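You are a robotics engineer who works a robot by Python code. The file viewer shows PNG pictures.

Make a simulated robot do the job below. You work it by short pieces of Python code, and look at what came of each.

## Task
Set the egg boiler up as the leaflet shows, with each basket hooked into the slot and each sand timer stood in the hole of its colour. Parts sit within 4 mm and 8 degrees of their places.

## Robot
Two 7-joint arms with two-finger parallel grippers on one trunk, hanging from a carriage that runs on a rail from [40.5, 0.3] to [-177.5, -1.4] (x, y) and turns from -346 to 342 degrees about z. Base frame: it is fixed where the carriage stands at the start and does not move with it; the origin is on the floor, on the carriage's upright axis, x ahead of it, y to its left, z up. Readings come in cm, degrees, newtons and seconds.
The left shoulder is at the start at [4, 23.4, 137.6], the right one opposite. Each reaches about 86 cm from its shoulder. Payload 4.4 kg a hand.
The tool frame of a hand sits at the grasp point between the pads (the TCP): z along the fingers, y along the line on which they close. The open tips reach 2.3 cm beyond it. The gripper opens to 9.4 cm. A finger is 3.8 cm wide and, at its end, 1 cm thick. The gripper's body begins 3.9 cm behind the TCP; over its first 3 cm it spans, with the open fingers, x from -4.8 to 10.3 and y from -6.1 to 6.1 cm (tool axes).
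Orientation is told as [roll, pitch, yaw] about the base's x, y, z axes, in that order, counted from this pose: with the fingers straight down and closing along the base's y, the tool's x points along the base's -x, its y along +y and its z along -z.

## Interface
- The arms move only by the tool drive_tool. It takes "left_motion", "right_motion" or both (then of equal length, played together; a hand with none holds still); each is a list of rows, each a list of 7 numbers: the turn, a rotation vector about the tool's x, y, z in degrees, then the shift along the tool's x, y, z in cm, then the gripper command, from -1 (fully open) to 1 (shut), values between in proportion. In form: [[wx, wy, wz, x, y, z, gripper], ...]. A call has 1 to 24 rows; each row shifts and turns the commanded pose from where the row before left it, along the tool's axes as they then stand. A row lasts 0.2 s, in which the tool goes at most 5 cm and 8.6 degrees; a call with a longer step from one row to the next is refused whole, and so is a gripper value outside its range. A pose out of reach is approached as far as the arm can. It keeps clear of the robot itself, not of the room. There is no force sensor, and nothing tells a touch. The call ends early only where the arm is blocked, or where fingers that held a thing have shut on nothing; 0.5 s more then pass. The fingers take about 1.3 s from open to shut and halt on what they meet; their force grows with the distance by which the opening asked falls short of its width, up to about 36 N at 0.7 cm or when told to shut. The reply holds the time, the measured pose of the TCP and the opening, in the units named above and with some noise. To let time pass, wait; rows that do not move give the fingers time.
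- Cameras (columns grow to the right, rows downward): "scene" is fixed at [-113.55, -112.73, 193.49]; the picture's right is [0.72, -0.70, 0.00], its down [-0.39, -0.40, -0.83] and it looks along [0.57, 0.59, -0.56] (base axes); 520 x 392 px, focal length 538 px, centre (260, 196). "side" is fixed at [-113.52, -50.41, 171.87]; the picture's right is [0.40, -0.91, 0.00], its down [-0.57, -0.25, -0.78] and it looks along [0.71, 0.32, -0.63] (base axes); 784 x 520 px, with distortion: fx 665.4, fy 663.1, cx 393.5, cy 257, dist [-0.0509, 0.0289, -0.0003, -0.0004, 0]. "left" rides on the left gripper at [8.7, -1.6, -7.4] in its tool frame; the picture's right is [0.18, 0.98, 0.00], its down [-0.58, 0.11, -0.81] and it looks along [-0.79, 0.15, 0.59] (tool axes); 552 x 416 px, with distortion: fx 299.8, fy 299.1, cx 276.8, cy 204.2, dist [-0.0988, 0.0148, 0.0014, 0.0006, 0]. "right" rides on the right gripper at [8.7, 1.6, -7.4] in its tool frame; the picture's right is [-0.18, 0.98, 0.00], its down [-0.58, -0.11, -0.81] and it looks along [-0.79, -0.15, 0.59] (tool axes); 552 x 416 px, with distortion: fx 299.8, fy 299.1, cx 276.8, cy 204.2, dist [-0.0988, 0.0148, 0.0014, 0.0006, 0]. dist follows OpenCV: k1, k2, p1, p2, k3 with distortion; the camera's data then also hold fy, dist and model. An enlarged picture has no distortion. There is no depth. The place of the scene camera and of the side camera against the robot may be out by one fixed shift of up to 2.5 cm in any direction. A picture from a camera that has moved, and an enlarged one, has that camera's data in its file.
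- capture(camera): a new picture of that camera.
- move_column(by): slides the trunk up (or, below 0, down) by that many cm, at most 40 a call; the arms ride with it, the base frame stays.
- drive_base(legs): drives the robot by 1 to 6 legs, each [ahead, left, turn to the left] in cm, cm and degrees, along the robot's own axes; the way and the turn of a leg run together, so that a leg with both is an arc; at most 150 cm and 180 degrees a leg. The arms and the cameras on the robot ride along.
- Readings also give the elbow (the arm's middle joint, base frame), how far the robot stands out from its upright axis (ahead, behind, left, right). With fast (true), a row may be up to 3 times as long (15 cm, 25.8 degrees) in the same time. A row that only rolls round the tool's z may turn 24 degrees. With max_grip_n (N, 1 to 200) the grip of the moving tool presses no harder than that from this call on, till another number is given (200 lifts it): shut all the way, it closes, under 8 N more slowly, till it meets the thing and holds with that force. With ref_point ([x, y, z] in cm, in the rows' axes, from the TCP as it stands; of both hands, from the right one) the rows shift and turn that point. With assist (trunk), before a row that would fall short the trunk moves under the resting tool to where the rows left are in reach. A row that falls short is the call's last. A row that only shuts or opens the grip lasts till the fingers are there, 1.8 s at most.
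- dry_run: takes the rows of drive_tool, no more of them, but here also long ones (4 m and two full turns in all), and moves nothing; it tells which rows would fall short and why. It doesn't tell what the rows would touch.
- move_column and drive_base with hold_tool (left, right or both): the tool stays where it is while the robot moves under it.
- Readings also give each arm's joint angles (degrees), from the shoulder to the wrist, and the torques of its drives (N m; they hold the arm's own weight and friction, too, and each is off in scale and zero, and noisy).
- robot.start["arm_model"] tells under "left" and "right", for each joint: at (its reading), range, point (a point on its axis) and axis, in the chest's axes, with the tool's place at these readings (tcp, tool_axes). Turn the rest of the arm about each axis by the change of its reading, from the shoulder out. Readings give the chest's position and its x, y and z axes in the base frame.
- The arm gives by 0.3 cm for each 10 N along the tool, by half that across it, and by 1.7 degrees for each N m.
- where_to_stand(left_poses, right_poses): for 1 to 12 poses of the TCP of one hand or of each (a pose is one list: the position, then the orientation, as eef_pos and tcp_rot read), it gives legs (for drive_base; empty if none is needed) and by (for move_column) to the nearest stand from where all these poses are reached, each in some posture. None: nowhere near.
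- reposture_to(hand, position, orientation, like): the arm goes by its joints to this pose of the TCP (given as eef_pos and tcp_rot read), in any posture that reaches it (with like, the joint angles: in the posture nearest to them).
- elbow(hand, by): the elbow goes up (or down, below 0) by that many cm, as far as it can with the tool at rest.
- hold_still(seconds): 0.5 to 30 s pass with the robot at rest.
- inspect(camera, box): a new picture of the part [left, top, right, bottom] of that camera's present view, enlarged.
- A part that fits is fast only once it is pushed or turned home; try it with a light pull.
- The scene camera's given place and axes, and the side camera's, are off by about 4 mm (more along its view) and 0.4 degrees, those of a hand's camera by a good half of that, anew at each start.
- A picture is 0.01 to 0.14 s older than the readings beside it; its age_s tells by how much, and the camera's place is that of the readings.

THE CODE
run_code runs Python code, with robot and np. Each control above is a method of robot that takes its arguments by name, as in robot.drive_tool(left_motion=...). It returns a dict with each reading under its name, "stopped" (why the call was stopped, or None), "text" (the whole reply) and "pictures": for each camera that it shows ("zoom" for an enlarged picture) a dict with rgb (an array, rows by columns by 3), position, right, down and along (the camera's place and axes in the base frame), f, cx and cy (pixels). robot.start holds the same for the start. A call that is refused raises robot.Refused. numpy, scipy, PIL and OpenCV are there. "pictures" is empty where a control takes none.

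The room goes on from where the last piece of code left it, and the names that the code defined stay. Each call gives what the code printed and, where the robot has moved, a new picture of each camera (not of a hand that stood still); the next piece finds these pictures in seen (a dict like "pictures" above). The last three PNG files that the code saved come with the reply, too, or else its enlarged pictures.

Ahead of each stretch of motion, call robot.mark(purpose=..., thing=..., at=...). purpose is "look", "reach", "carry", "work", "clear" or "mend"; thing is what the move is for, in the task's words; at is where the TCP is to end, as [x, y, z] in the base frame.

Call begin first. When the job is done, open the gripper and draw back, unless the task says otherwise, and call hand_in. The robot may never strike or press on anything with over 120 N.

Request:
begin()

```text
The code runs in /workdir/runs/start0.
time: 0.0
left_eef_pos: [44.84, -0.03, 110.57]
left_tcp_rot: [0.0, 0.0, 0.0]
left_width: 9.42
left_joint angles: [50.0, 11.4, -59.6, 103.6, 52.9, -114.7, 72.9]
left_joint torques: [19.64, -0.61, 7.64, 3.12, -0.13, -0.27, -0.12]
left_elbow: [33.49, 28.22, 114.78]
right_eef_pos: [26.19, -40.57, 107.51]
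right_tcp_rot: [0.0, 0.0, 0.1]
right_width: 9.37
right_joint angles: [-11.0, 99.0, -26.2, 137.8, 66.5, -59.0, 53.1]
right_joint torques: [9.13, 13.04, 5.58, 1.9, 0.25, 0.01, -0.14]
right_elbow: [7.58, -60.6, 141.38]
trunk travel left (down, up): [-51.3, 25.7]
robot x, y, heading: [0.0, -0.34, -0.0]
stands out: [49.7, 9.4, 35.0, 68.3]
chest position: [0.08, -0.07, 137.67]
chest axes: [[1.0, 0.0, 0.0], [0.0, 1.0, 0.0], [0.0, 0.0, 1.0]]
at 0 s; pictures: scene, right, left, side
```

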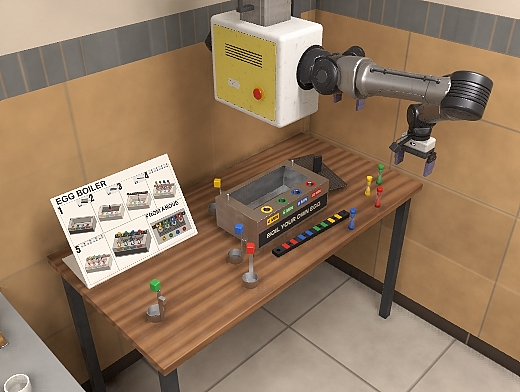

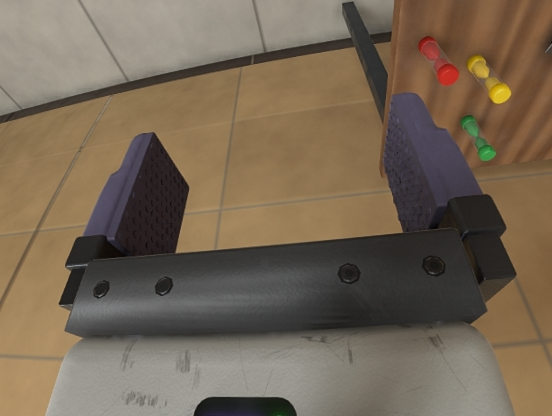

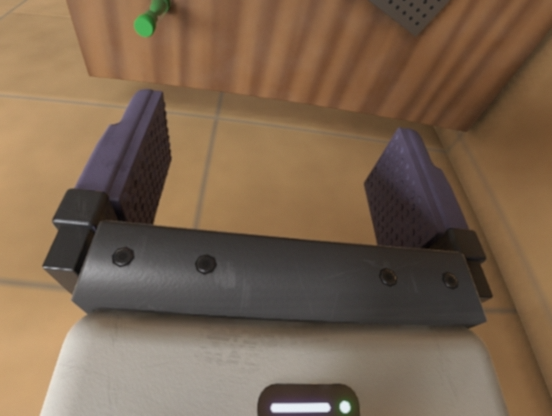

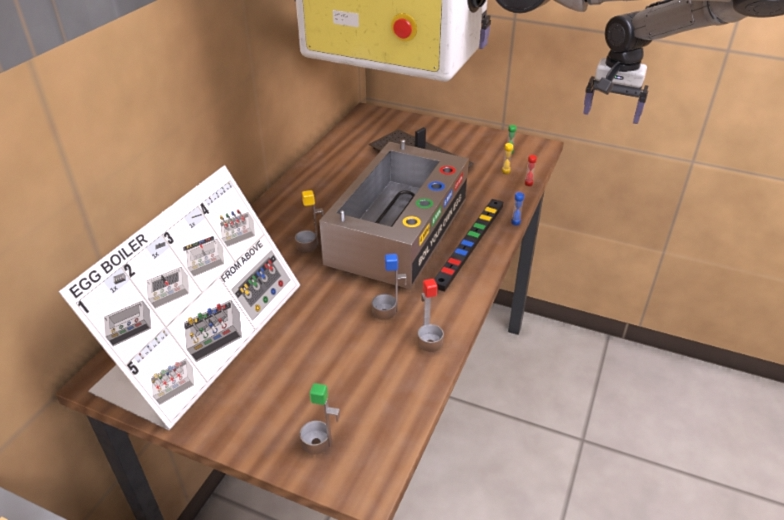

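```python
print(robot.start.keys())
from PIL import Image
import cv2
def sv(p,name): Image.fromarray(p['rgb']).save(name)
r=robot.inspect(camera='scene',box=[45,145,205,295]); sv(r['pictures']['zoom'],'a.png')
print({k:v for k,v in r['pictures']['zoom'].items() if k!='rgb'}, r['pictures']['zoom']['rgb'].shape)
r=robot.inspect(camera='side',box=[50,160,310,430]); sv(r['pictures']['zoom'],'b.png')
print(r['text'])
print(robot.start['arm_model'])
```

```text
dict_keys(['stopped', 'text', 'time', 'left_eef_pos', 'left_tcp_rot', 'left_width', 'left_joint angles', 'left_joint torques', 'left_elbow', 'right_eef_pos', 'right_tcp_rot', 'right_width', 'right_joint angles', 'right_joint torques', 'right_elbow', 'trunk travel left (down, up)', 'robot x, y, heading', 'stands out', 'chest position', 'chest axes', 'pictures', 'arm_model'])
{'position': array([-113.55, -112.73,  193.49]), 'right': array([ 0.7189, -0.6951,  0.    ]), 'down': array([-0.3912, -0.4046, -0.8266]), 'along': array([ 0.5746,  0.5942, -0.5628]), 'f': 1407.3, 'cx': 612.8, 'cy': 133.3, 'age_s': 0.071} (392, 520, 3)
1.90 times; it has an f, cx and cy of its own
{'left': {'at': [49.99, 11.4, -59.55, 103.56, 52.94, -114.75, 72.87], 'range': [[-66.0, 170.0], [-23.0, 147.0], [-147.0, 147.0], [2.0, 144.0], [-164.0, 164.0], [-115.0, 115.0], [-172.0, 172.0]], 'point': [[4.0, 16.14, 0.0], [4.0, 23.43, 0.0], [12.43, 25.66, -7.08], [33.54, 28.19, -22.73], [38.95, 19.14, -20.08], [44.87, -0.07, -10.82], [44.87, -0.07, -16.32]], 'axis': [[0.0, -1.0, 0.0], [0.643, 0.0, 0.7659], [-0.7508, -0.1976, 0.6303], [-0.4776, -0.4968, -0.7246], [-0.2676, 0.8679, -0.4186], [-0.9556, -0.2946, 0.0002], [0.0002, 0.0, 1.0]], 'slides': [False, False, False, False, False, False, False], 'tcp': [44.87, -0.07, -27.02], 'tool_axes': [[-1.0, 0.0, 0.0002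], [0.0, 1.0, 0.0], [-0.0002, 0.0, -1.0]]}, 'right': {'at': [-10.99, 98.98, -26.16, 137.84, 66.52, -59.0, 53.11], 'range': [[-66.0, 170.0], [-23.0, 147.0], [-147.0, 147.0], [2.0, 144.0], [-164.0, 164.0], [-115.0, 115.0], [-172.0, 172.0]], 'point': [[4.0, -16.14, 0.0], [4.0, -23.44, 0.0], [4.33, -34.53, 1.72], [7.61, -60.64, 3.87], [14.87, -55.73, -2.57], [26.24, -40.54, -13.97], [26.24, -40.55, -19.47]], 'axis': [[0.0, -1.0, 0.0], [-0.9816, 0.0, 0.1907], [0.0298, -0.9877, 0.1532], [0.6019, 0.1401, 0.7862], [0.5135, 0.686, -0.5154], [0.8007, -0.599, 0.0005], [0.0002, -0.0005, -1.0]], 'slides': [False, False, False, False, False, False, False], 'tcp': [26.24, -40.55, -30.17], 'tool_axes': [[-1.0, -0.0016, -0.0002], [-0.0016, 1.0, -0.0005], [0.0002, -0.0005, -1.0]]}}
at 0 s; pictures: a.png, b.png
```

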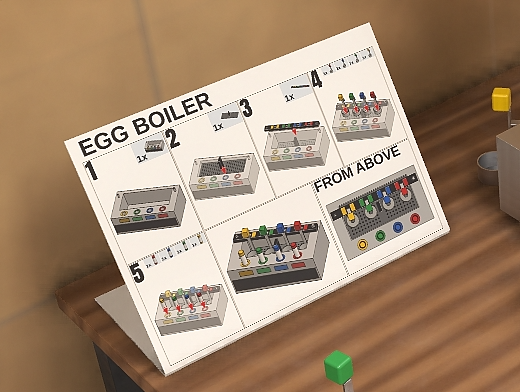

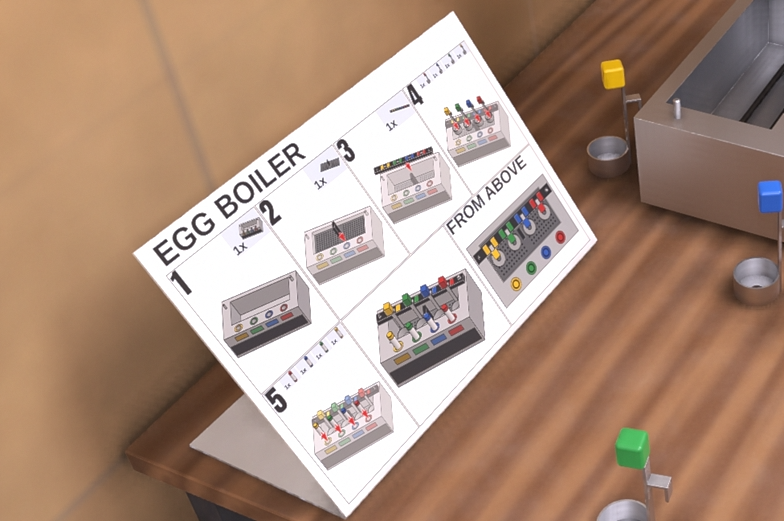

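```python
def zoom(cam,box,name=None):
    r=robot.inspect(camera=cam,box=box); p=r['pictures']['zoom']
    if name: sv(p,name)
    return p
zoom('side',[140,195,215,260],'a.png');zoom('side',[170,290,250,365],'b.png');zoom('side',[225,245,300,320],'c.png');
```

```text
at 0 s; pictures: a.png, b.png, c.png
```

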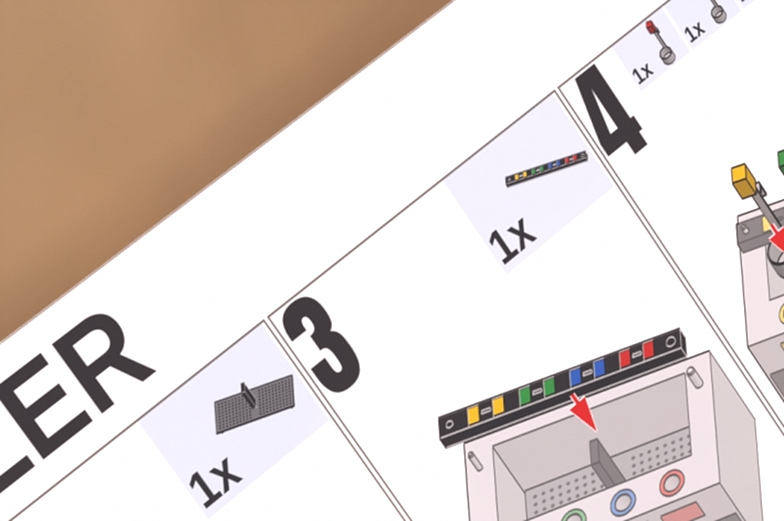

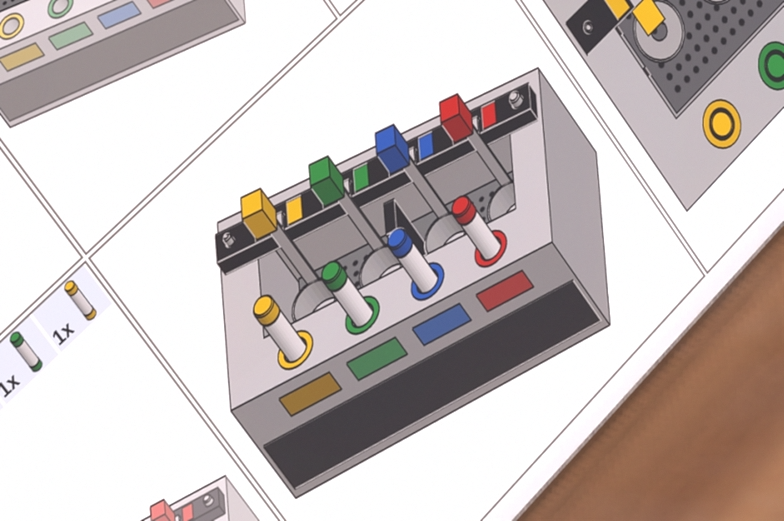

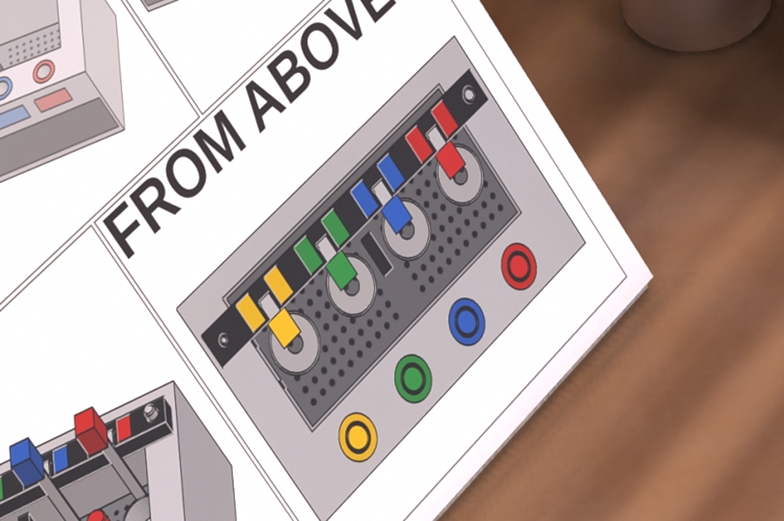

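```python
zoom('side',[135,262,200,312],'a.png');zoom('side',[200,195,265,250],'b.png');zoom('side',[135,345,205,405],'c.png');
```

```text
at 0 s; pictures: a.png, b.png, c.png
```

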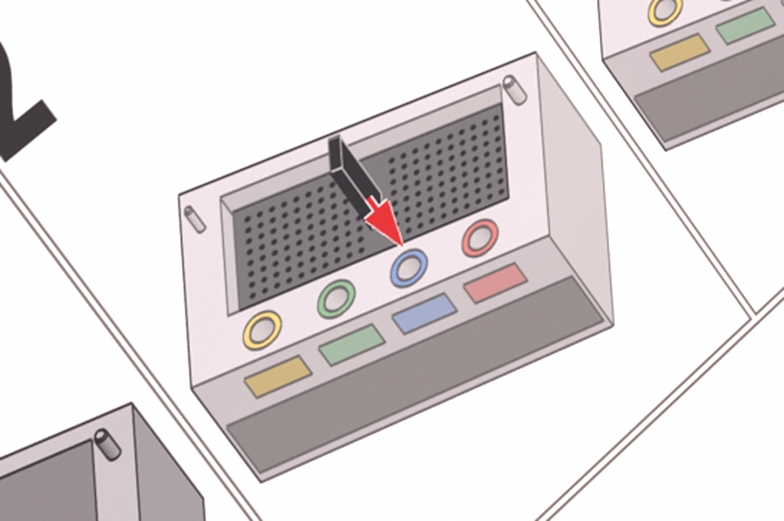

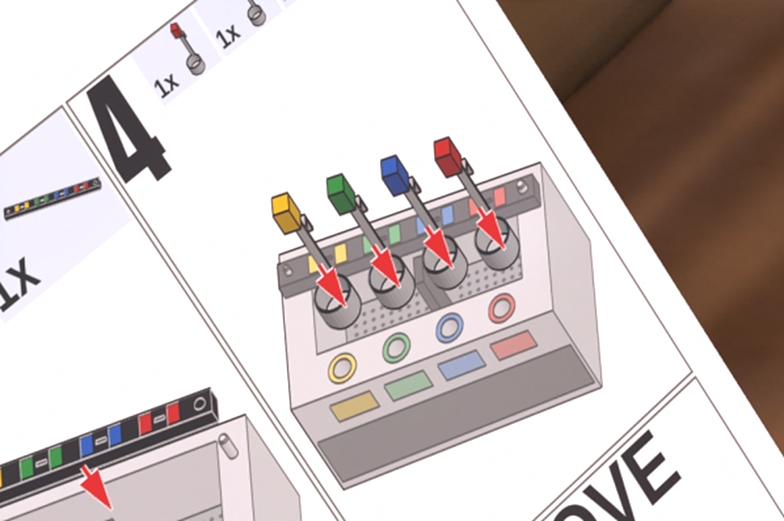

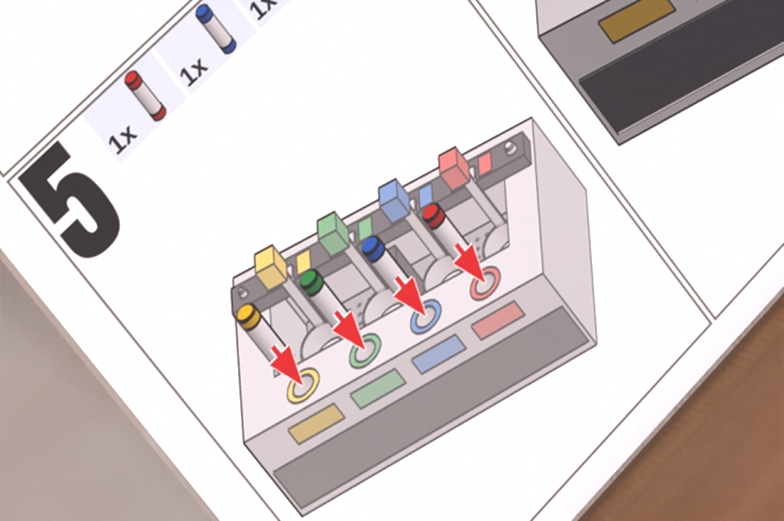

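```python
zoom('side',[310,115,490,290],'a.png');zoom('side',[420,180,540,300],'b.png');zoom('scene',[200,140,400,280],'c.png');
```

```text
at 0 s; pictures: a.png, b.png, c.png
```

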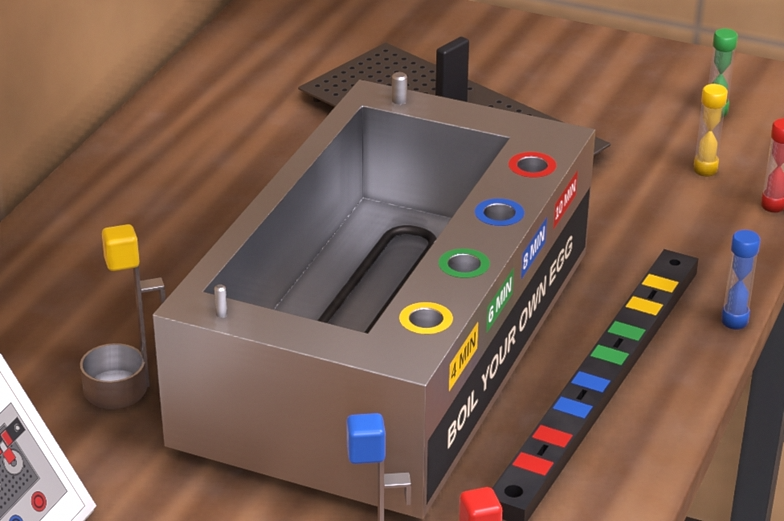

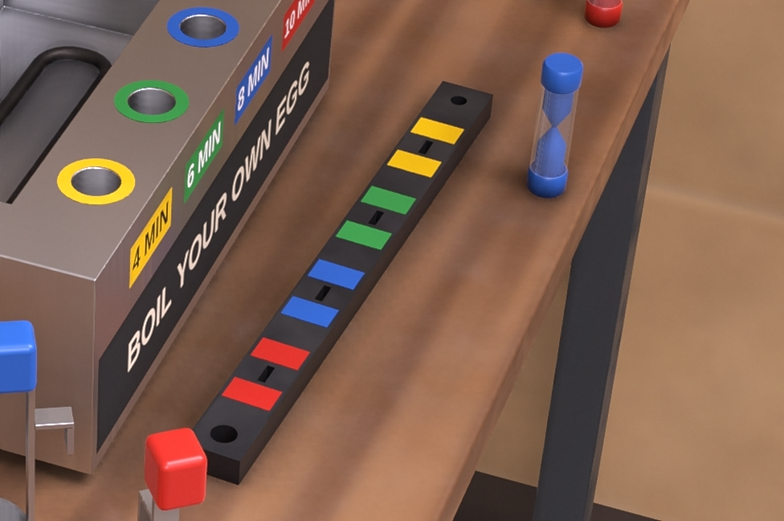

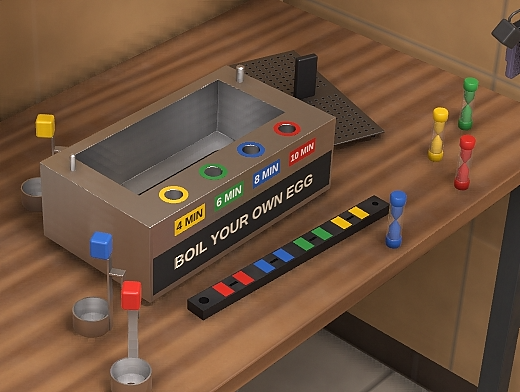

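```python
for k,v in robot.start['pictures'].items():
    print(k,{a:b for a,b in v.items() if a!='rgb'})
Z={}
Z['s_g']=zoom('side',[255,375,385,462],'a.png');Z['s_br']=zoom('side',[335,250,485,355],'b.png');Z['s_y']=zoom('side',[265,180,395,267],'c.png');
for k in Z: print(k,{a:b for a,b in Z[k].items() if a!='rgb'})
```

```text
scene {'position': array([-113.55, -112.73,  193.49]), 'right': array([ 0.7189, -0.6951,  0.    ]), 'down': array([-0.3912, -0.4046, -0.8266]), 'along': array([ 0.5746,  0.5942, -0.5628]), 'f': 538.5, 'cx': 260.0, 'cy': 196.0, 'age_s': 0.071}
right {'position': array([ 17.56, -39.01, 114.86]), 'right': array([ 1.812e-01,  9.834e-01, -3.000e-04]), 'down': array([ 0.5811, -0.1068,  0.8068]), 'along': array([ 0.7934, -0.1464, -0.5909]), 'f': 299.8, 'cx': 276.8, 'cy': 204.2, 'fy': 299.1, 'dist': array([-0.0988,  0.0148,  0.0014,  0.0006,  0.    ]), 'model': 'radial', 'age_s': 0.022}
left {'position': array([ 36.08,  -1.61, 117.95]), 'right': array([-1.852e-01,  9.827e-01, -3.000e-04]), 'down': array([0.5815, 0.1098, 0.8061]), 'along': array([ 0.7922,  0.1492, -0.5917]), 'f': 299.8, 'cx': 276.8, 'cy': 204.2, 'fy': 299.1, 'dist': array([-0.0988,  0.0148,  0.0014,  0.0006,  0.    ]), 'model': 'radial', 'age_s': 0.043}
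side {'position': array([-113.52,  -50.41,  171.87]), 'right': array([ 0.4045, -0.9146,  0.    ]), 'down': array([-0.5736, -0.2537, -0.7789]), 'along': array([ 0.7124,  0.315 , -0.6271]), 'f': 665.4, 'cx': 393.5, 'cy': 257.0, 'fy': 663.1, 'dist': array([-0.0509,  0.0289, -0.0003, -0.0004,  0.    ]), 'model': 'radial', 'age_s': 0.094}
s_g {'position': array([-113.52,  -50.41,  171.87]), 'right': array([ 0.4045, -0.9146,  0.    ]), 'down': array([-0.5736, -0.2537, -0.7789]), 'along': array([ 0.7124,  0.315 , -0.6271]), 'f': 3914.1, 'cx': 827.0, 'cy': -697.9, 'age_s': 0.094}
s_br {'position': array([-113.52,  -50.41,  171.87]), 'right': array([ 0.4045, -0.9146,  0.    ]), 'down': array([-0.5736, -0.2537, -0.7789]), 'along': array([ 0.7124,  0.315 , -0.6271]), 'f': 3280.8, 'cx': 310.2, 'cy': 34.6, 'age_s': 0.094}
s_y {'position': array([-113.52,  -50.41,  171.87]), 'right': array([ 0.4045, -0.9146,  0.    ]), 'down': array([-0.5736, -0.2537, -0.7789]), 'along': array([ 0.7124,  0.315 , -0.6271]), 'f': 3959.0, 'cx': 770.5, 'cy': 460.7, 'age_s': 0.094}
at 0 s; pictures: a.png, b.png, c.png
```

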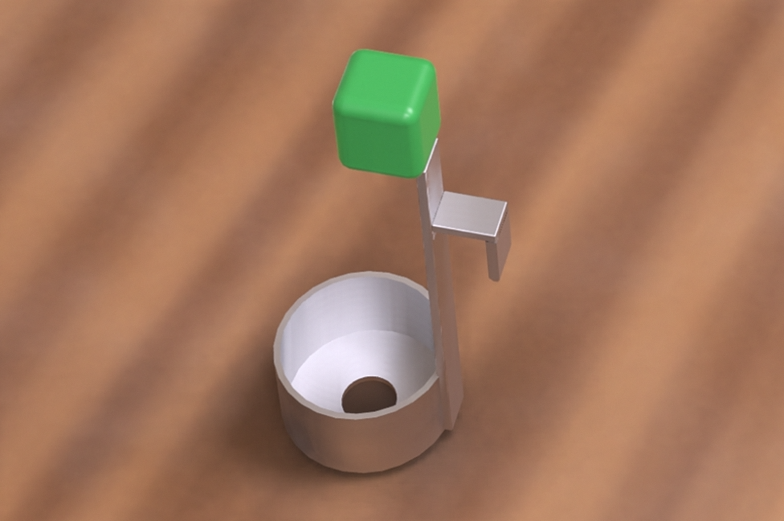

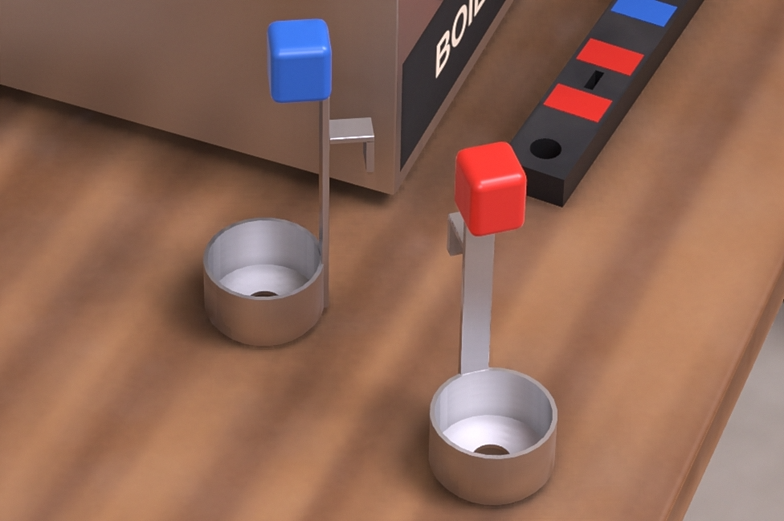

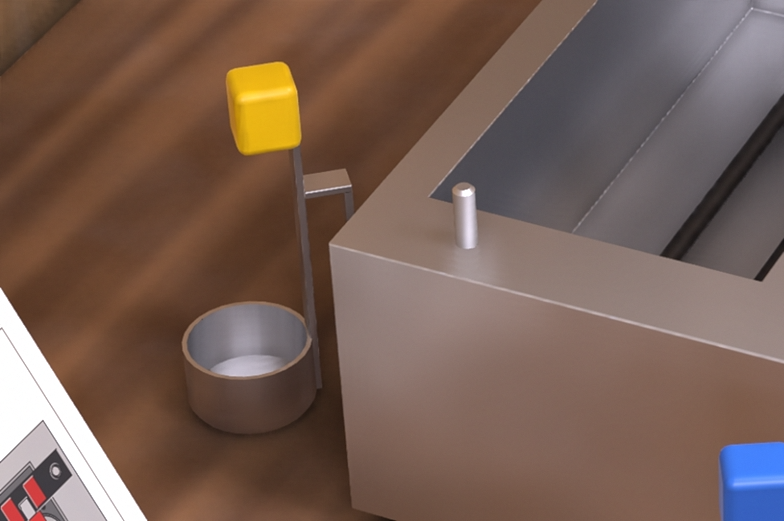

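```python
Z['c_g']=zoom('scene',[115,268,201,333],'a.png');Z['c_br']=zoom('scene',[200,220,293,290],'b.png');Z['c_y']=zoom('scene',[195,168,281,233],'c.png');
for k in Z: print(k,{a:b for a,b in Z[k].items() if a in('f','cx','cy')})
```

```text
s_g {'f': 3914.1, 'cx': 827.0, 'cy': -697.9}
s_br {'f': 3280.8, 'cx': 310.2, 'cy': 34.6}
s_y {'f': 3959.0, 'cx': 770.5, 'cy': 460.7}
c_g {'f': 3247.6, 'cx': 875.1, 'cy': -434.2}
c_br {'f': 3011.0, 'cx': 335.5, 'cy': -133.9}
c_y {'f': 3247.6, 'cx': 392.7, 'cy': 168.9}
at 0 s; pictures: a.png, b.png, c.png
```

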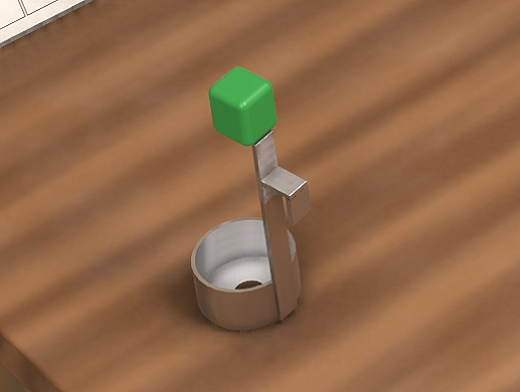

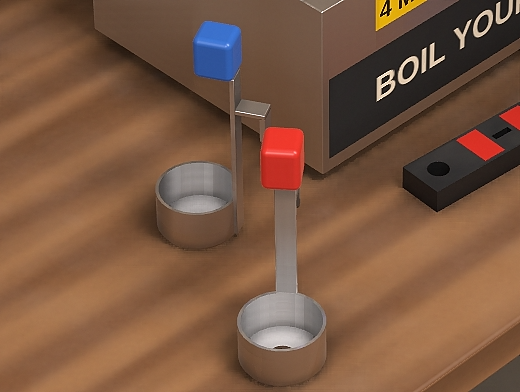

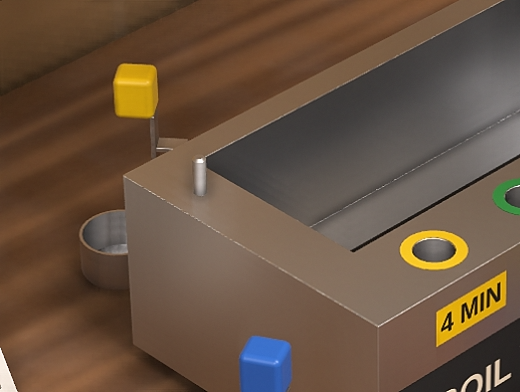

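```python
Z['s_p']=zoom('side',[360,115,490,202],'a.png');Z['s_t']=zoom('side',[440,118,600,232],'b.png');Z['s_h']=zoom('side',[360,165,490,252],'c.png');
```

```text
at 0 s; pictures: a.png, b.png, c.png
```

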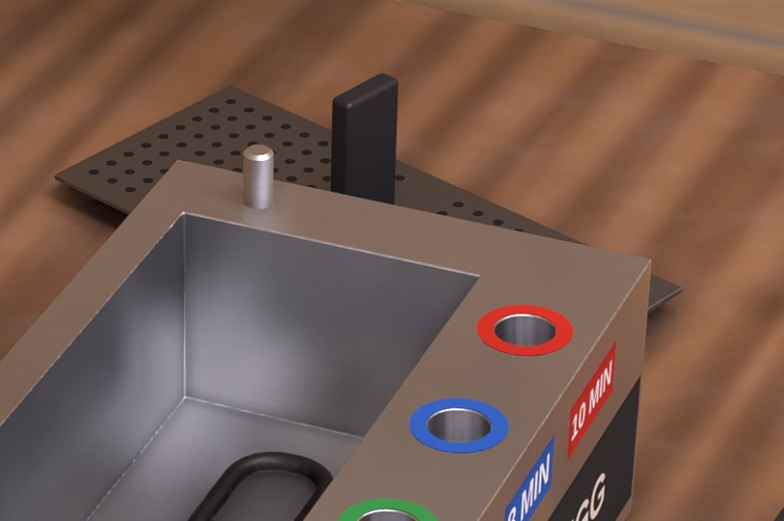

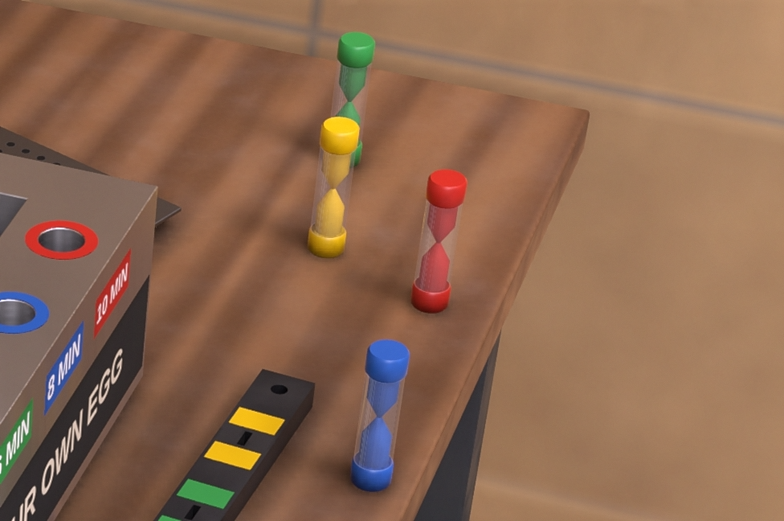

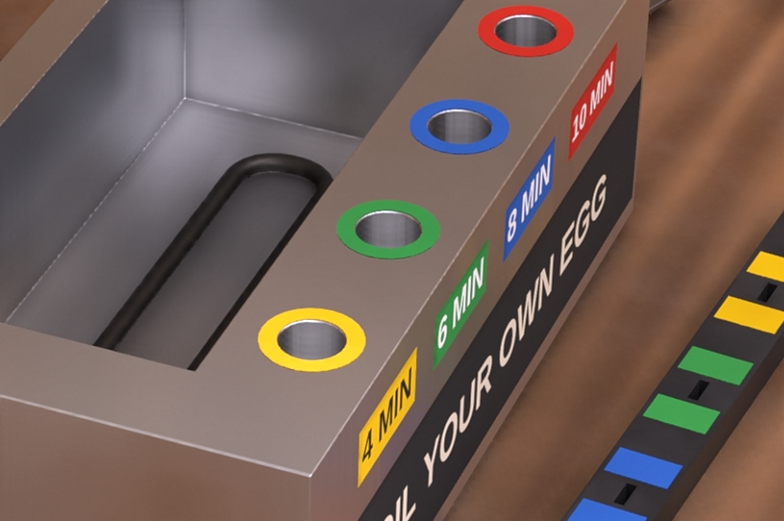

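```python
Z['c_p']=zoom('scene',[272,148,358,213],'a.png');Z['c_t']=zoom('scene',[315,158,415,233],'b.png');Z['c_r']=zoom('scene',[265,200,355,265],'c.png');
```

```text
at 0 s; pictures: a.png, b.png, c.png
```

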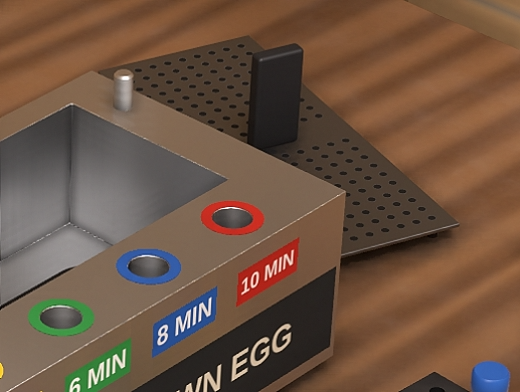

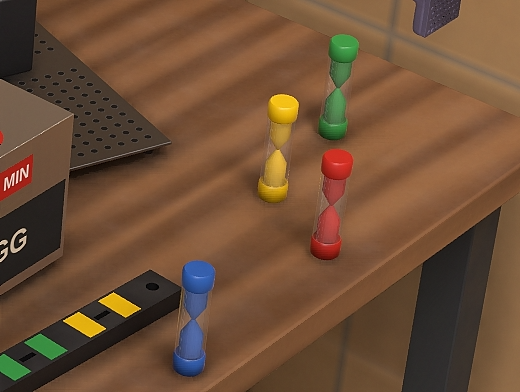

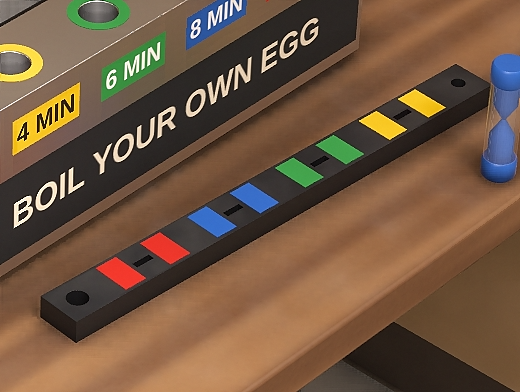

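```python
Z['r_t']=zoom('right',[380,20,552,180],'a.png');Z['l_t']=zoom('left',[60,0,200,100],'b.png');Z['l_p']=zoom('left',[350,0,552,150],'c.png');
```

```text
at 0 s; pictures: a.png, b.png, c.png
```

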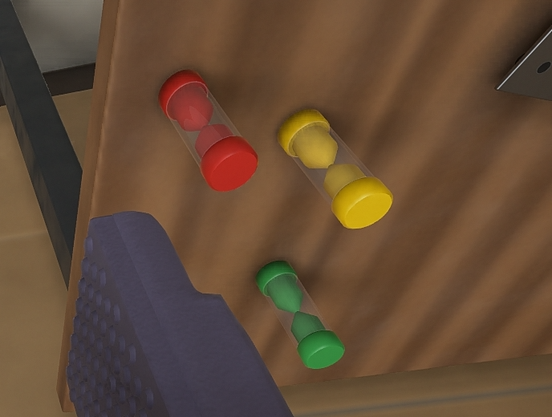

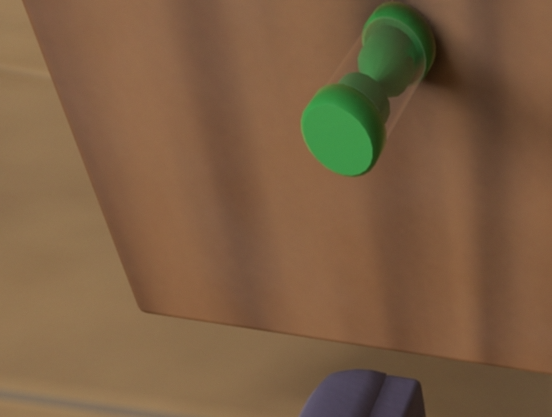

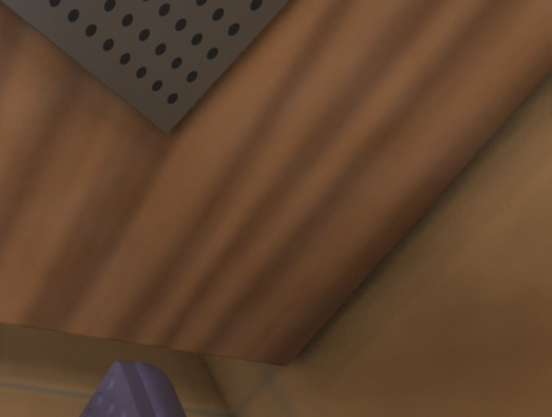

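```python
from scipy.spatial.transform import Rotation as Rot
from scipy.optimize import least_squares
np.set_printoptions(precision=2,suppress=True,linewidth=160)
CAM={'s':'side','c':'scene','l':'left','r':'right'}
corr={c:np.zeros(6) for c in 'sclr'}; corr['shift']=np.zeros(3)
def campose(key,cr=None):
    cr=cr or corr
    p=Z[key]; c=key[0]
    R=np.array([p['right'],p['down'],p['along']],float).T
    U,_,Vt=np.linalg.svd(R); R=U@Vt
    t=np.array(p['position'],float)+R@cr[c][3:]
    if c in 'sc': t=t+cr['shift']
    return R@Rot.from_rotvec(np.radians(cr[c][:3])).as_matrix(),t
def proj(key,X,cr=None):
    R,t=campose(key,cr); p=Z[key]
    q=(np.atleast_2d(X)-t)@R; x=q[:,0]/q[:,2]; y=q[:,1]/q[:,2]
    if 'dist' in p:
        k1,k2,p1,p2,k3=p['dist']; r2=x*x+y*y; s=1+k1*r2+k2*r2*r2+k3*r2**3
        x,y=x*s+2*p1*x*y+p2*(r2+2*x*x), y*s+p1*(r2+2*y*y)+2*p2*x*y
    o=np.c_[p['f']*x+p['cx'],p.get('fy',p['f'])*y+p['cy']]
    return o[0] if np.ndim(X)==1 else o
def ray(key,uv,cr=None):
    R,t=campose(key,cr); p=Z[key]
    if 'dist' in p:
        K=np.array([[p['f'],0,p['cx']],[0,p['fy'],p['cy']],[0,0,1.]])
        x,y=cv2.undistortPointsIter(np.array([[uv]],float),K,np.array(p['dist'],float),None,None,(3,100,1e-9))[0,0]
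    else: x,y=(uv[0]-p['cx'])/p['f'],(uv[1]-p['cy'])/p['f']
    d=R@np.array([x,y,1.]); return t,d/np.linalg.norm(d)
def onz(key,uv,z):
    t,d=ray(key,uv); return t+d*(z-t[2])/d[2]
def tri(ob):
    A=np.zeros((3,3));b=np.zeros(3)
    for k,u,v in ob:
        t,d=ray(k,(u,v)); M=np.eye(3)-np.outer(d,d); A+=M; b+=M@t
    return np.linalg.solve(A,b)
OB={
'P1':[('s_p',231,86),('c_p',249,36),('l_p',170,132)],
'P3':[('s_p',682,290),('c_p',460,224),('r_t',497,88)],
'tg':[('s_t',356,40),('c_t',344,42),('r_t',322,353),('l_t',338,139)],
'ty':[('s_t',340,126),('c_t',284,102),('r_t',367,208)],
'tr':[('s_t',447,179),('c_t',338,157),('r_t',233,170)],
'tb':[('s_t',388,350),('c_t',199,270)],
'Bfr':[('s_p',651,260),('c_p',345,191)],
'Bbr':[('s_p',179,160),('c_p',93,71)],
'Bbl':[('s_y',331,244),('c_y',124,175)],
'Bfl':[('s_h',311,476),('c_y',378,326)],
'Ibr':[('s_p',184,212),('c_p',72,103)],
'Ifr':[('s_p',480,276),('c_p',227,180)],
'Ifl':[('s_y',760,281),('c_y',352,251)],
'Ibr_bot':[('s_p',185,397),('c_p',70,222)],
'hr':[('s_p',525,330),('c_p',232,217)],
'hb':[('s_p',459,425),('c_p',148.5,266)],
'hg':[('s_h',388,229),('c_p',61.5,317)],
'hy':[('s_h',311.5,339.5),('c_y',434,250)],
'pinR':[('s_p',258,151),('c_p',123.5,73)],
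'pinL':[('s_y',463,188),('c_y',199,160)],
'railY':[('s_t',279,390),('c_r',458,83)],
'railR':[('s_br',545,148),('c_r',77.5,298)],
'Bfl_bot':[('s_br',394,195),('c_br',324,175)],
'g_hook':[('s_g',507,203),('c_g',308,182)],
'g_cube':[('s_g',386,113),('c_g',243,106)],
'b_cube':[('s_br',299,60),('c_br',217,51)],
'r_cube':[('s_br',490,188),('c_br',282.5,158)],
'y_cube':[('s_y',263.5,108),('c_y',136,91)],
'g_cup':[('s_g',360,345),('c_g',244,254)],
'b_cup':[('s_br',263,258),('c_br',195,189)],
'r_cup':[('s_br',493.5,412),('c_br',282,322)],
}
def unpack(x):
    cr={c:x[6*i:6*i+6] for i,c in enumerate('sclr')}; cr['shift']=x[24:27]; return cr
def bundle(extra=None,verbose=True):
    global corr,PT
    names=list(OB); X0=np.array([tri(OB[n]) for n in names])
    x0=np.r_[np.concatenate([corr[c] for c in 'sclr']),corr['shift'],X0.ravel()]
    byk={}
    for i,n in enumerate(names):
        for k,u,v in OB[n]: byk.setdefault(k,[]).append((i,u,v))
    def res(x):
        cr=unpack(x); X=x[27:].reshape(-1,3); out=[]
        for k,l in byk.items():
            l=np.array(l); idx=l[:,0].astype(int)
            sig=1.0
            if k[0] in 'lr': sig=np.hypot(1.0,Z[k]['f']*0.002)
            out.append(((proj(k,X[idx],cr)-l[:,1:])/sig).ravel())
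        for c in 'sc': out.append(cr[c]/np.array([.3,.3,.3,.3,.3,.6]))
        for c in 'lr': out.append(cr[c]/np.array([.18,.18,.18,.17,.17,.3]))
        out.append(cr['shift']/1.3)
        if extra: out.append(extra(dict(zip(names,X))))
        return np.concatenate(out)
    s=least_squares(res,x0,loss='soft_l1',f_scale=2)
    corr=unpack(s.x); PT=dict(zip(names,s.x[27:].reshape(-1,3)))
    C=np.linalg.inv(s.jac.T@s.jac); sd=np.sqrt(np.diag(C))[27:].reshape(-1,3)
    if verbose:
        print(corr, s.cost)
        for i,n in enumerate(names): print(n,PT[n],sd[i],[ (k,np.round(proj(k,PT[n])-[u,v],1).tolist()) for k,u,v in OB[n]])
def ex(P):
    zs=np.array([P[n][2] for n in ['Bfr','Bbr','Bbl','Bfl','Ibr','Ifr','Ifl','hr','hb','hg','hy']])
    zt=np.array([P[n][2] for n in ['tg','ty','tr','tb']])
    zc=np.array([P[n+'_cube'][2] for n in 'gbry'])
    return np.r_[(zs-zs.mean())/.02,(zt-zt.mean())/.03,(zc-zc.mean())/.05,(P['railY'][2]-P['railR'][2])/.02,(P['Bfl'][:2]-P['Bfl_bot'][:2])/.05,(P['Ibr'][:2]-P['Ibr_bot'][:2])/.05]
bundle(ex)
```

```text
{'s': array([-0.15, -0.02,  0.08, -0.16,  0.19,  0.26]), 'c': array([ 0.6 ,  0.12,  0.32,  0.22, -0.17, -0.29]), 'l': array([-0.03, -0.06, -0.02, -0.07,  0.03,  0.06]), 'r': array([-0.02,  0.08, -0.11,  0.05, -0.05, -0.17]), 'shift': array([ 1.06, -0.1 , -0.11])} 16.13604896754863
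P1 [49.69 19.93 77.2 ] [0.3  0.3  0.33] [('s_p', [0.2, 0.2]), ('c_p', [-0.3, -0.3]), ('l_p', [-0.2, 0.2])]
P3 [40.38 -6.75 77.06] [0.27 0.2  0.32] [('s_p', [-0.2, -0.9]), ('c_p', [-0.5, 0.4]), ('r_t', [-1.7, -1.0])]
tg [ 52.04 -13.55  84.13] [0.28 0.19 0.28] [('s_t', [0.4, 0.8]), ('c_t', [0.4, -0.3]), ('r_t', [2.5, 1.0]), ('l_t', [-0.2, -0.0])]
ty [ 41.48 -15.57  84.14] [0.25 0.19 0.28] [('s_t', [-0.1, 0.1]), ('c_t', [-0.0, 0.0]), ('r_t', [-0.1, 0.3])]
tr [ 38.09 -22.81  84.13] [0.24 0.18 0.28] [('s_t', [-0.1, -0.1]), ('c_t', [0.3, -0.0]), ('r_t', [0.1, -0.4])]
tb [ 19.67 -24.45  84.14] [0.26 0.21 0.28] [('s_t', [-0.2, 0.6]), ('c_t', [0.4, -0.5])]
Bfr [ 22.81 -10.37  88.96] [0.27 0.21 0.28] [('s_p', [0.1, -0.3]), ('c_p', [-0.2, 0.3])]
Bbr [22.61 10.56 88.96] [0.28 0.26 0.28] [('s_p', [0.5, -0.1]), ('c_p', [-0.8, -0.3])]
Bbl [-14.37  10.17  88.96] [0.38 0.33 0.28] [('s_y', [-0.2, -0.2]), ('c_y', [0.3, 0.6])]
Bfl [-14.14 -10.77  88.96] [0.37 0.28 0.28] [('s_h', [-0.2, -0.6]), ('c_y', [0.2, 0.7])]
Ibr [18.69  8.61 88.96] [0.28 0.26 0.28] [('s_p', [-0.1, -0.1]), ('c_p', [0.3, 0.1])]
Ifr [18.76 -4.45 88.97] [0.28 0.22 0.28] [('s_p', [-0.3, 0.6]), ('c_p', [0.6, -0.5])]
Ifl [-10.26  -4.68  88.96] [0.35 0.28 0.28] [('s_y', [-0.3, -0.3]), ('c_y', [0.3, 0.8])]
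Ibr_bot [18.7   8.61 79.94] [0.28 0.26 0.31] [('s_p', [0.1, -0.4]), ('c_p', [-0.5, 0.6])]
hr [15.66 -7.53 88.96] [0.28 0.22 0.28] [('s_p', [-0.2, -0.3]), ('c_p', [0.1, 0.7])]
hb [ 8.15 -7.61 88.96] [0.3  0.24 0.28] [('s_p', [-0.2, -0.1]), ('c_p', [0.2, 0.3])]
hg [ 0.64 -7.69 88.96] [0.32 0.25 0.28] [('s_h', [0.1, -0.2]), ('c_p', [-0.3, 0.2])]
hy [-6.89 -7.77 88.96] [0.34 0.27 0.28] [('s_h', [0.1, -0.1]), ('c_y', [-0.1, 0.1])]
pinR [20.74  6.17 91.32] [0.33 0.27 0.3 ] [('s_p', [-0.0, -0.2]), ('c_p', [-0.0, 0.3])]
pinL [-12.3    5.83  91.23] [0.39 0.33 0.31] [('s_y', [0.1, 0.8]), ('c_y', [0.2, -1.5])]
railY [ 23.58 -18.01  77.45] [0.3  0.21 0.33] [('s_t', [0.0, -0.3]), ('c_r', [-0.1, 0.4])]
railR [ -9.38 -15.89  77.45] [0.35 0.27 0.33] [('s_br', [-0.0, 0.2]), ('c_r', [0.1, -0.3])]
Bfl_bot [-14.13 -10.76  76.73] [0.37 0.28 0.32] [('s_br', [0.5, 0.4]), ('c_br', [-0.6, -0.6])]
g_hook [-54.39 -15.05  85.39] [0.54 0.4  0.34] [('s_g', [0.0, -0.1]), ('c_g', [-0.1, 0.2])]
g_cube [-55.63 -12.3   89.2 ] [0.54 0.41 0.3 ] [('s_g', [0.1, 0.0]), ('c_g', [-0.1, -0.1])]
b_cube [-21.22  -9.44  89.21] [0.41 0.31 0.3 ] [('s_br', [-0.1, 0.3]), ('c_br', [0.3, -0.3])]
r_cube [-25.23 -19.1   89.2 ] [0.43 0.31 0.3 ] [('s_br', [0.0, -0.1]), ('c_br', [-0.0, 0.1])]
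y_cube [-8.11 16.42 89.2 ] [0.38 0.34 0.3 ] [('s_y', [0.0, 0.2]), ('c_y', [0.0, -0.3])]
g_cup [-55.91 -10.75  78.59] [0.54 0.41 0.37] [('s_g', [0.1, -0.4]), ('c_g', [-0.3, 0.7])]
b_cup [-22.22  -8.22  78.92] [0.41 0.32 0.36] [('s_br', [-0.0, 1.0]), ('c_br', [0.3, -1.5])]
r_cup [-26.35 -20.06  78.63] [0.43 0.31 0.35] [('s_br', [-0.0, 0.6]), ('c_br', [0.3, -0.8])]
at 0 s; pictures: none, as the robot has not moved
```

```python
def width(key,px,X):
    R,t=campose(key); return px*((X-t)@R[:,2])/Z[key]['f']
zp=77.13
P1=onz('s_p',(231,86),zp);P2=onz('s_p',(55,177),zp);P3=onz('s_p',(682,290),zp)
print('plate',P1,P2,P3,np.linalg.norm(P1-P2),np.linalg.norm(P1-P3),(P2+P3)/2, np.degrees(np.arctan2(*(P1-P3)[1::-1])),np.degrees(np.arctan2(*(P1-P2)[1::-1])))
print('handle top',tri([('s_p',365,89),('c_p',277,50)]))
print('handle ends',tri([('s_p',343,101),('c_p',256,55)]),tri([('s_p',387,77),('c_p',299,45)]))
print('timer cap',width('s_t',42,PT['tb']),width('s_t',39,PT['tr']),'hole',width('s_h',69,PT['hy']),'ring',width('s_h',107,PT['hy']))
print('pins',width('s_p',30,PT['pinR']),width('s_y',23,PT['pinL']),'rail holes',width('s_br',31,PT['railR']),width('s_t',18,PT['railY']))
zr=77.45
for uv in [(40,296),(76,321),(456,64)]: print('rail corner',onz('c_r',uv,zr))
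for uv in [(263,370),(315,383)]: print('rail corner',onz('s_t',uv,zr))
print('rail bottom',tri([('c_r',77,343),('s_br',562,207)]),tri([('c_r',76,321),('s_br',563,180)]))
for uv in [(143,261),(233,210),(319,162),(402,115)]: print('slot',onz('c_r',uv,zr))
for uv in [(767,292),(699,390),(626,494)]: print('slot',onz('s_h',uv,zr))
Z['s_r1']=zoom('side',[425,250,485,292],'a.png');Z['s_r2']=zoom('side',[460,195,520,237],'b.png');Z['c_r1']=zoom('scene',[270,228,310,258],'c.png')
```

```text
plate [49.82 19.99 77.13] [38.06 24.1  77.13] [40.2  -6.81 77.13] 12.459518546276664 28.477108310762915 [39.13  8.64 77.13] 70.25794764835538 -19.23495775167034
handle top [39.03  8.63 84.72]
handle ends [37.27  9.   84.89] [41.    8.33 84.44]
timer cap 2.1942147419273854 2.2142124666022776 hole 2.44534433975325 ring 3.792055715269533
pins 1.2375587695353087 0.8093502487257815 rail holes 1.3533285322596282 0.9943767837671806
rail corner [-10.84 -14.23  77.45]
rail corner [-10.97 -17.3   77.45]
rail corner [ 25.2  -16.58  77.45]
rail corner [ 25.09 -16.63  77.45]
rail corner [ 25.01 -19.65  77.45]
rail bottom [-10.87 -17.32  75.75] [-11.01 -17.33  77.47]
slot [ -4.15 -16.24  77.45]
slot [  3.36 -16.7   77.45]
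slot [ 10.79 -17.21  77.45]
slot [ 18.32 -17.68  77.45]
slot [ 18.41 -17.67  77.45]
slot [ 10.87 -17.23  77.45]
slot [  3.38 -16.77  77.45]
at 0 s; pictures: a.png, b.png, c.png
```

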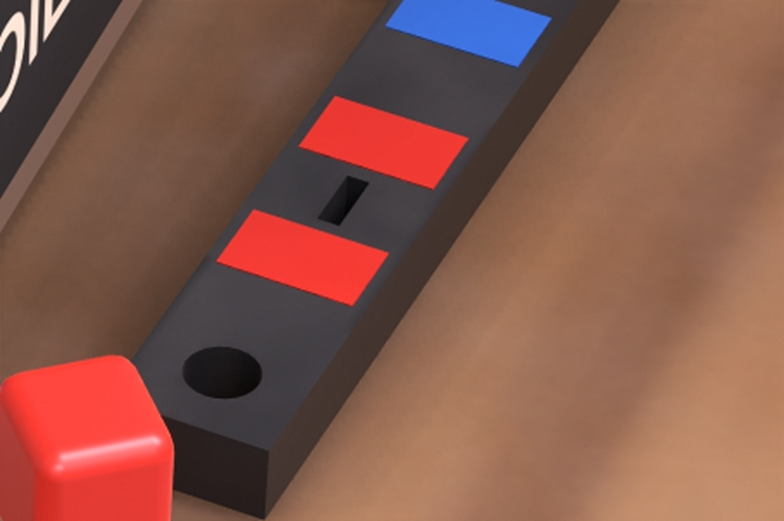

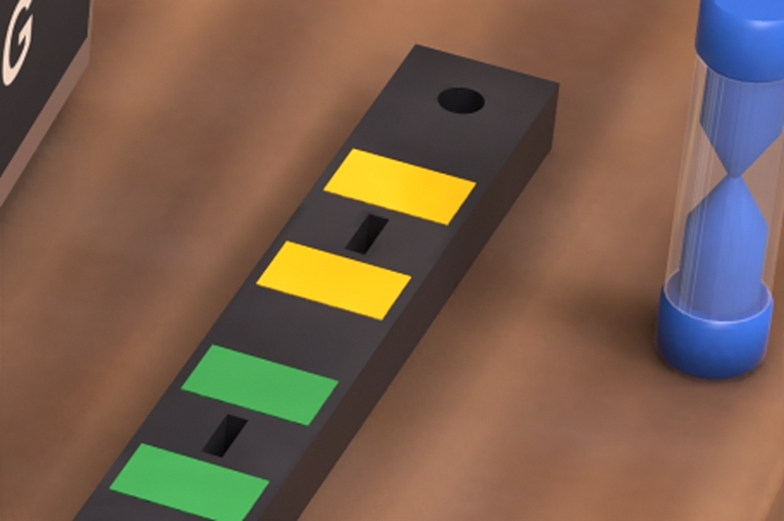

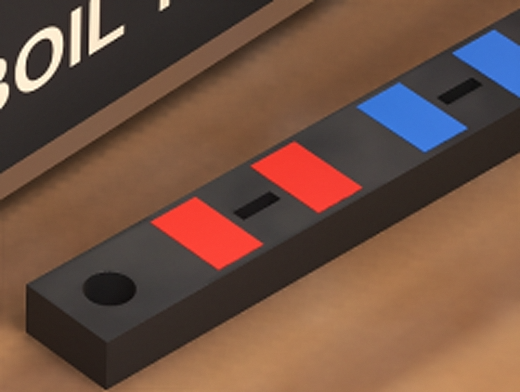

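```python
for k in 'sclr': Z[k+'0']=robot.start['pictures'][CAM[k]]
zt=75.85
print('table',onz('l_p',(287,365),zt),onz('l_t',(143,311),zt),onz('s0',(58,397),zt),onz('c0',(47,257),zt),onz('c0',(165,370),zt))
for a,b in [((225,166),(166,153)),((60,292),(42,198)),((299,286),(199,233)),((170,429),(88,288)),((90,389),(62,259))]:
    print('leaf',tri([('s0',*a),('c0',*b)]))
print('floor/wall',onz('c0',(520,362),0),onz('c0',(400,302),0),onz('s0',(784,388),0),onz('s0',(540,318),0),onz('c0',(110,385),0),onz('c0',(140,360),0))
print('trunk',tri([('s0',447,79),('c0',279,127)]),tri([('s0',301,54),('c0',215,100)]))
Z['s_hand']=zoom('side',[560,10,680,130],'a.png');Z['c_hand']=zoom('scene',[370,95,470,180],'b.png');zoom('scene',[148,205,196,248],'c.png');
```

```text
table [63.64 39.08 75.85] [ 64.63 -26.04  75.85] [-66.59  37.18  75.85] [-66.35  37.81  75.85] [-65.41 -28.17  75.85]
leaf [-22.35  25.96 103.25]
leaf [-68.36  20.67 109.13]
leaf [-20.76  12.95  74.87]
leaf [-64.8   12.55  77.67]
leaf [-63.55  31.91  77.09]
floor/wall [ 79.64 -80.17   0.  ] [ 73.35 -22.11   0.  ] [  69.83 -111.83    0.  ] [ 70.1 -28.5   0. ] [-56.47  36.55   0.  ] [-39.9   38.74   0.  ]
trunk [ -8.97 -14.74 123.05] [ -8.7   14.56 122.59]
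at 0 s; pictures: a.png, b.png, c.png
```

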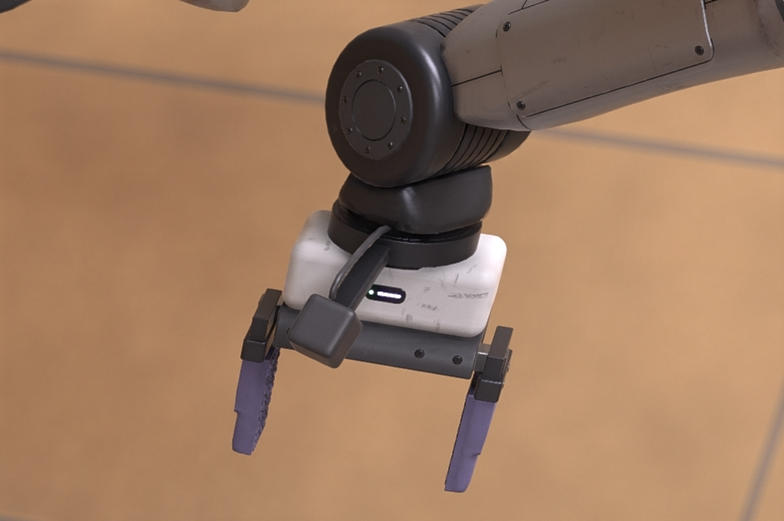

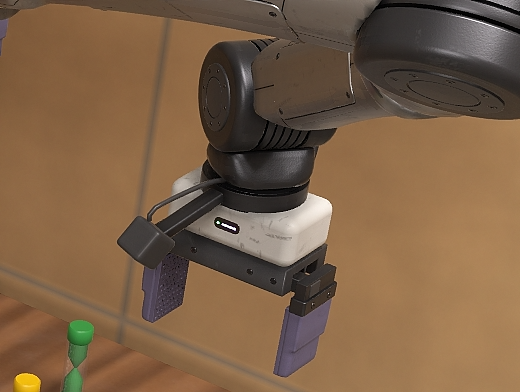

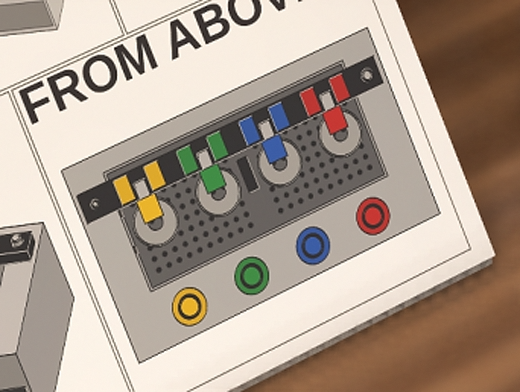

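```python
R0=np.diag([-1.,1,-1])
def Rrpy(rpy): return Rot.from_euler('xyz',rpy,degrees=True).as_matrix()@R0
def rpyR(R): return Rot.from_matrix(R@R0.T).as_euler('xyz',degrees=True)
S=dict(robot.start)
def pose(h): return np.array(S[h+'_eef_pos'],float),Rrpy(S[h+'_tcp_rot'])
def row(p0,Ra,p1,Rb,g):
    return [float(v) for v in np.r_[Rot.from_matrix(Ra.T@Rb).as_rotvec(degrees=True),Ra.T@(p1-p0),g]]
p,R=pose('left')
r=robot.dry_run(left_motion=[row(p,R,np.array([39,8.6,92]),Rrpy([0,0,-19.5]),0),[0,0,0,0,0,8,0]])
print(r)
p,R=pose('right')
r=robot.dry_run(right_motion=[row(p,R,np.array([30,-10,97]),Rrpy([0,0,-19.5]),0),row(np.array([30,-10,97]),Rrpy([0,0,-19.5]),np.array([39,8.6,84]),Rrpy([0,0,-19.5]),0)])
print(r)
print(robot.where_to_stand(right_poses=[[4,2,88,0,0,-90],[7,-17,78.3,0,0,0],[4,6,92,0,0,180]]))
print(robot.where_to_stand(left_poses=[[4,2,88,0,0,-90],[39,8.6,84,0,0,-20]]))
print([a for a in dir(robot) if not a.startswith('_')])
```

```text
{'stopped': None, 'text': 'every row is in reach', 'every row is in reach': '', 'pictures': {}}
{'stopped': None, 'text': 'every row is in reach', 'every row is in reach': '', 'pictures': {}}
{'stopped': None, 'text': 'legs: []\nby: 0.0', 'legs': [], 'by': 0.0, 'pictures': {}}
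{'stopped': None, 'text': 'legs: []\nby: 0.0', 'legs': [], 'by': 0.0, 'pictures': {}}
['Refused', 'start']
at 0 s; pictures: scene, side
```

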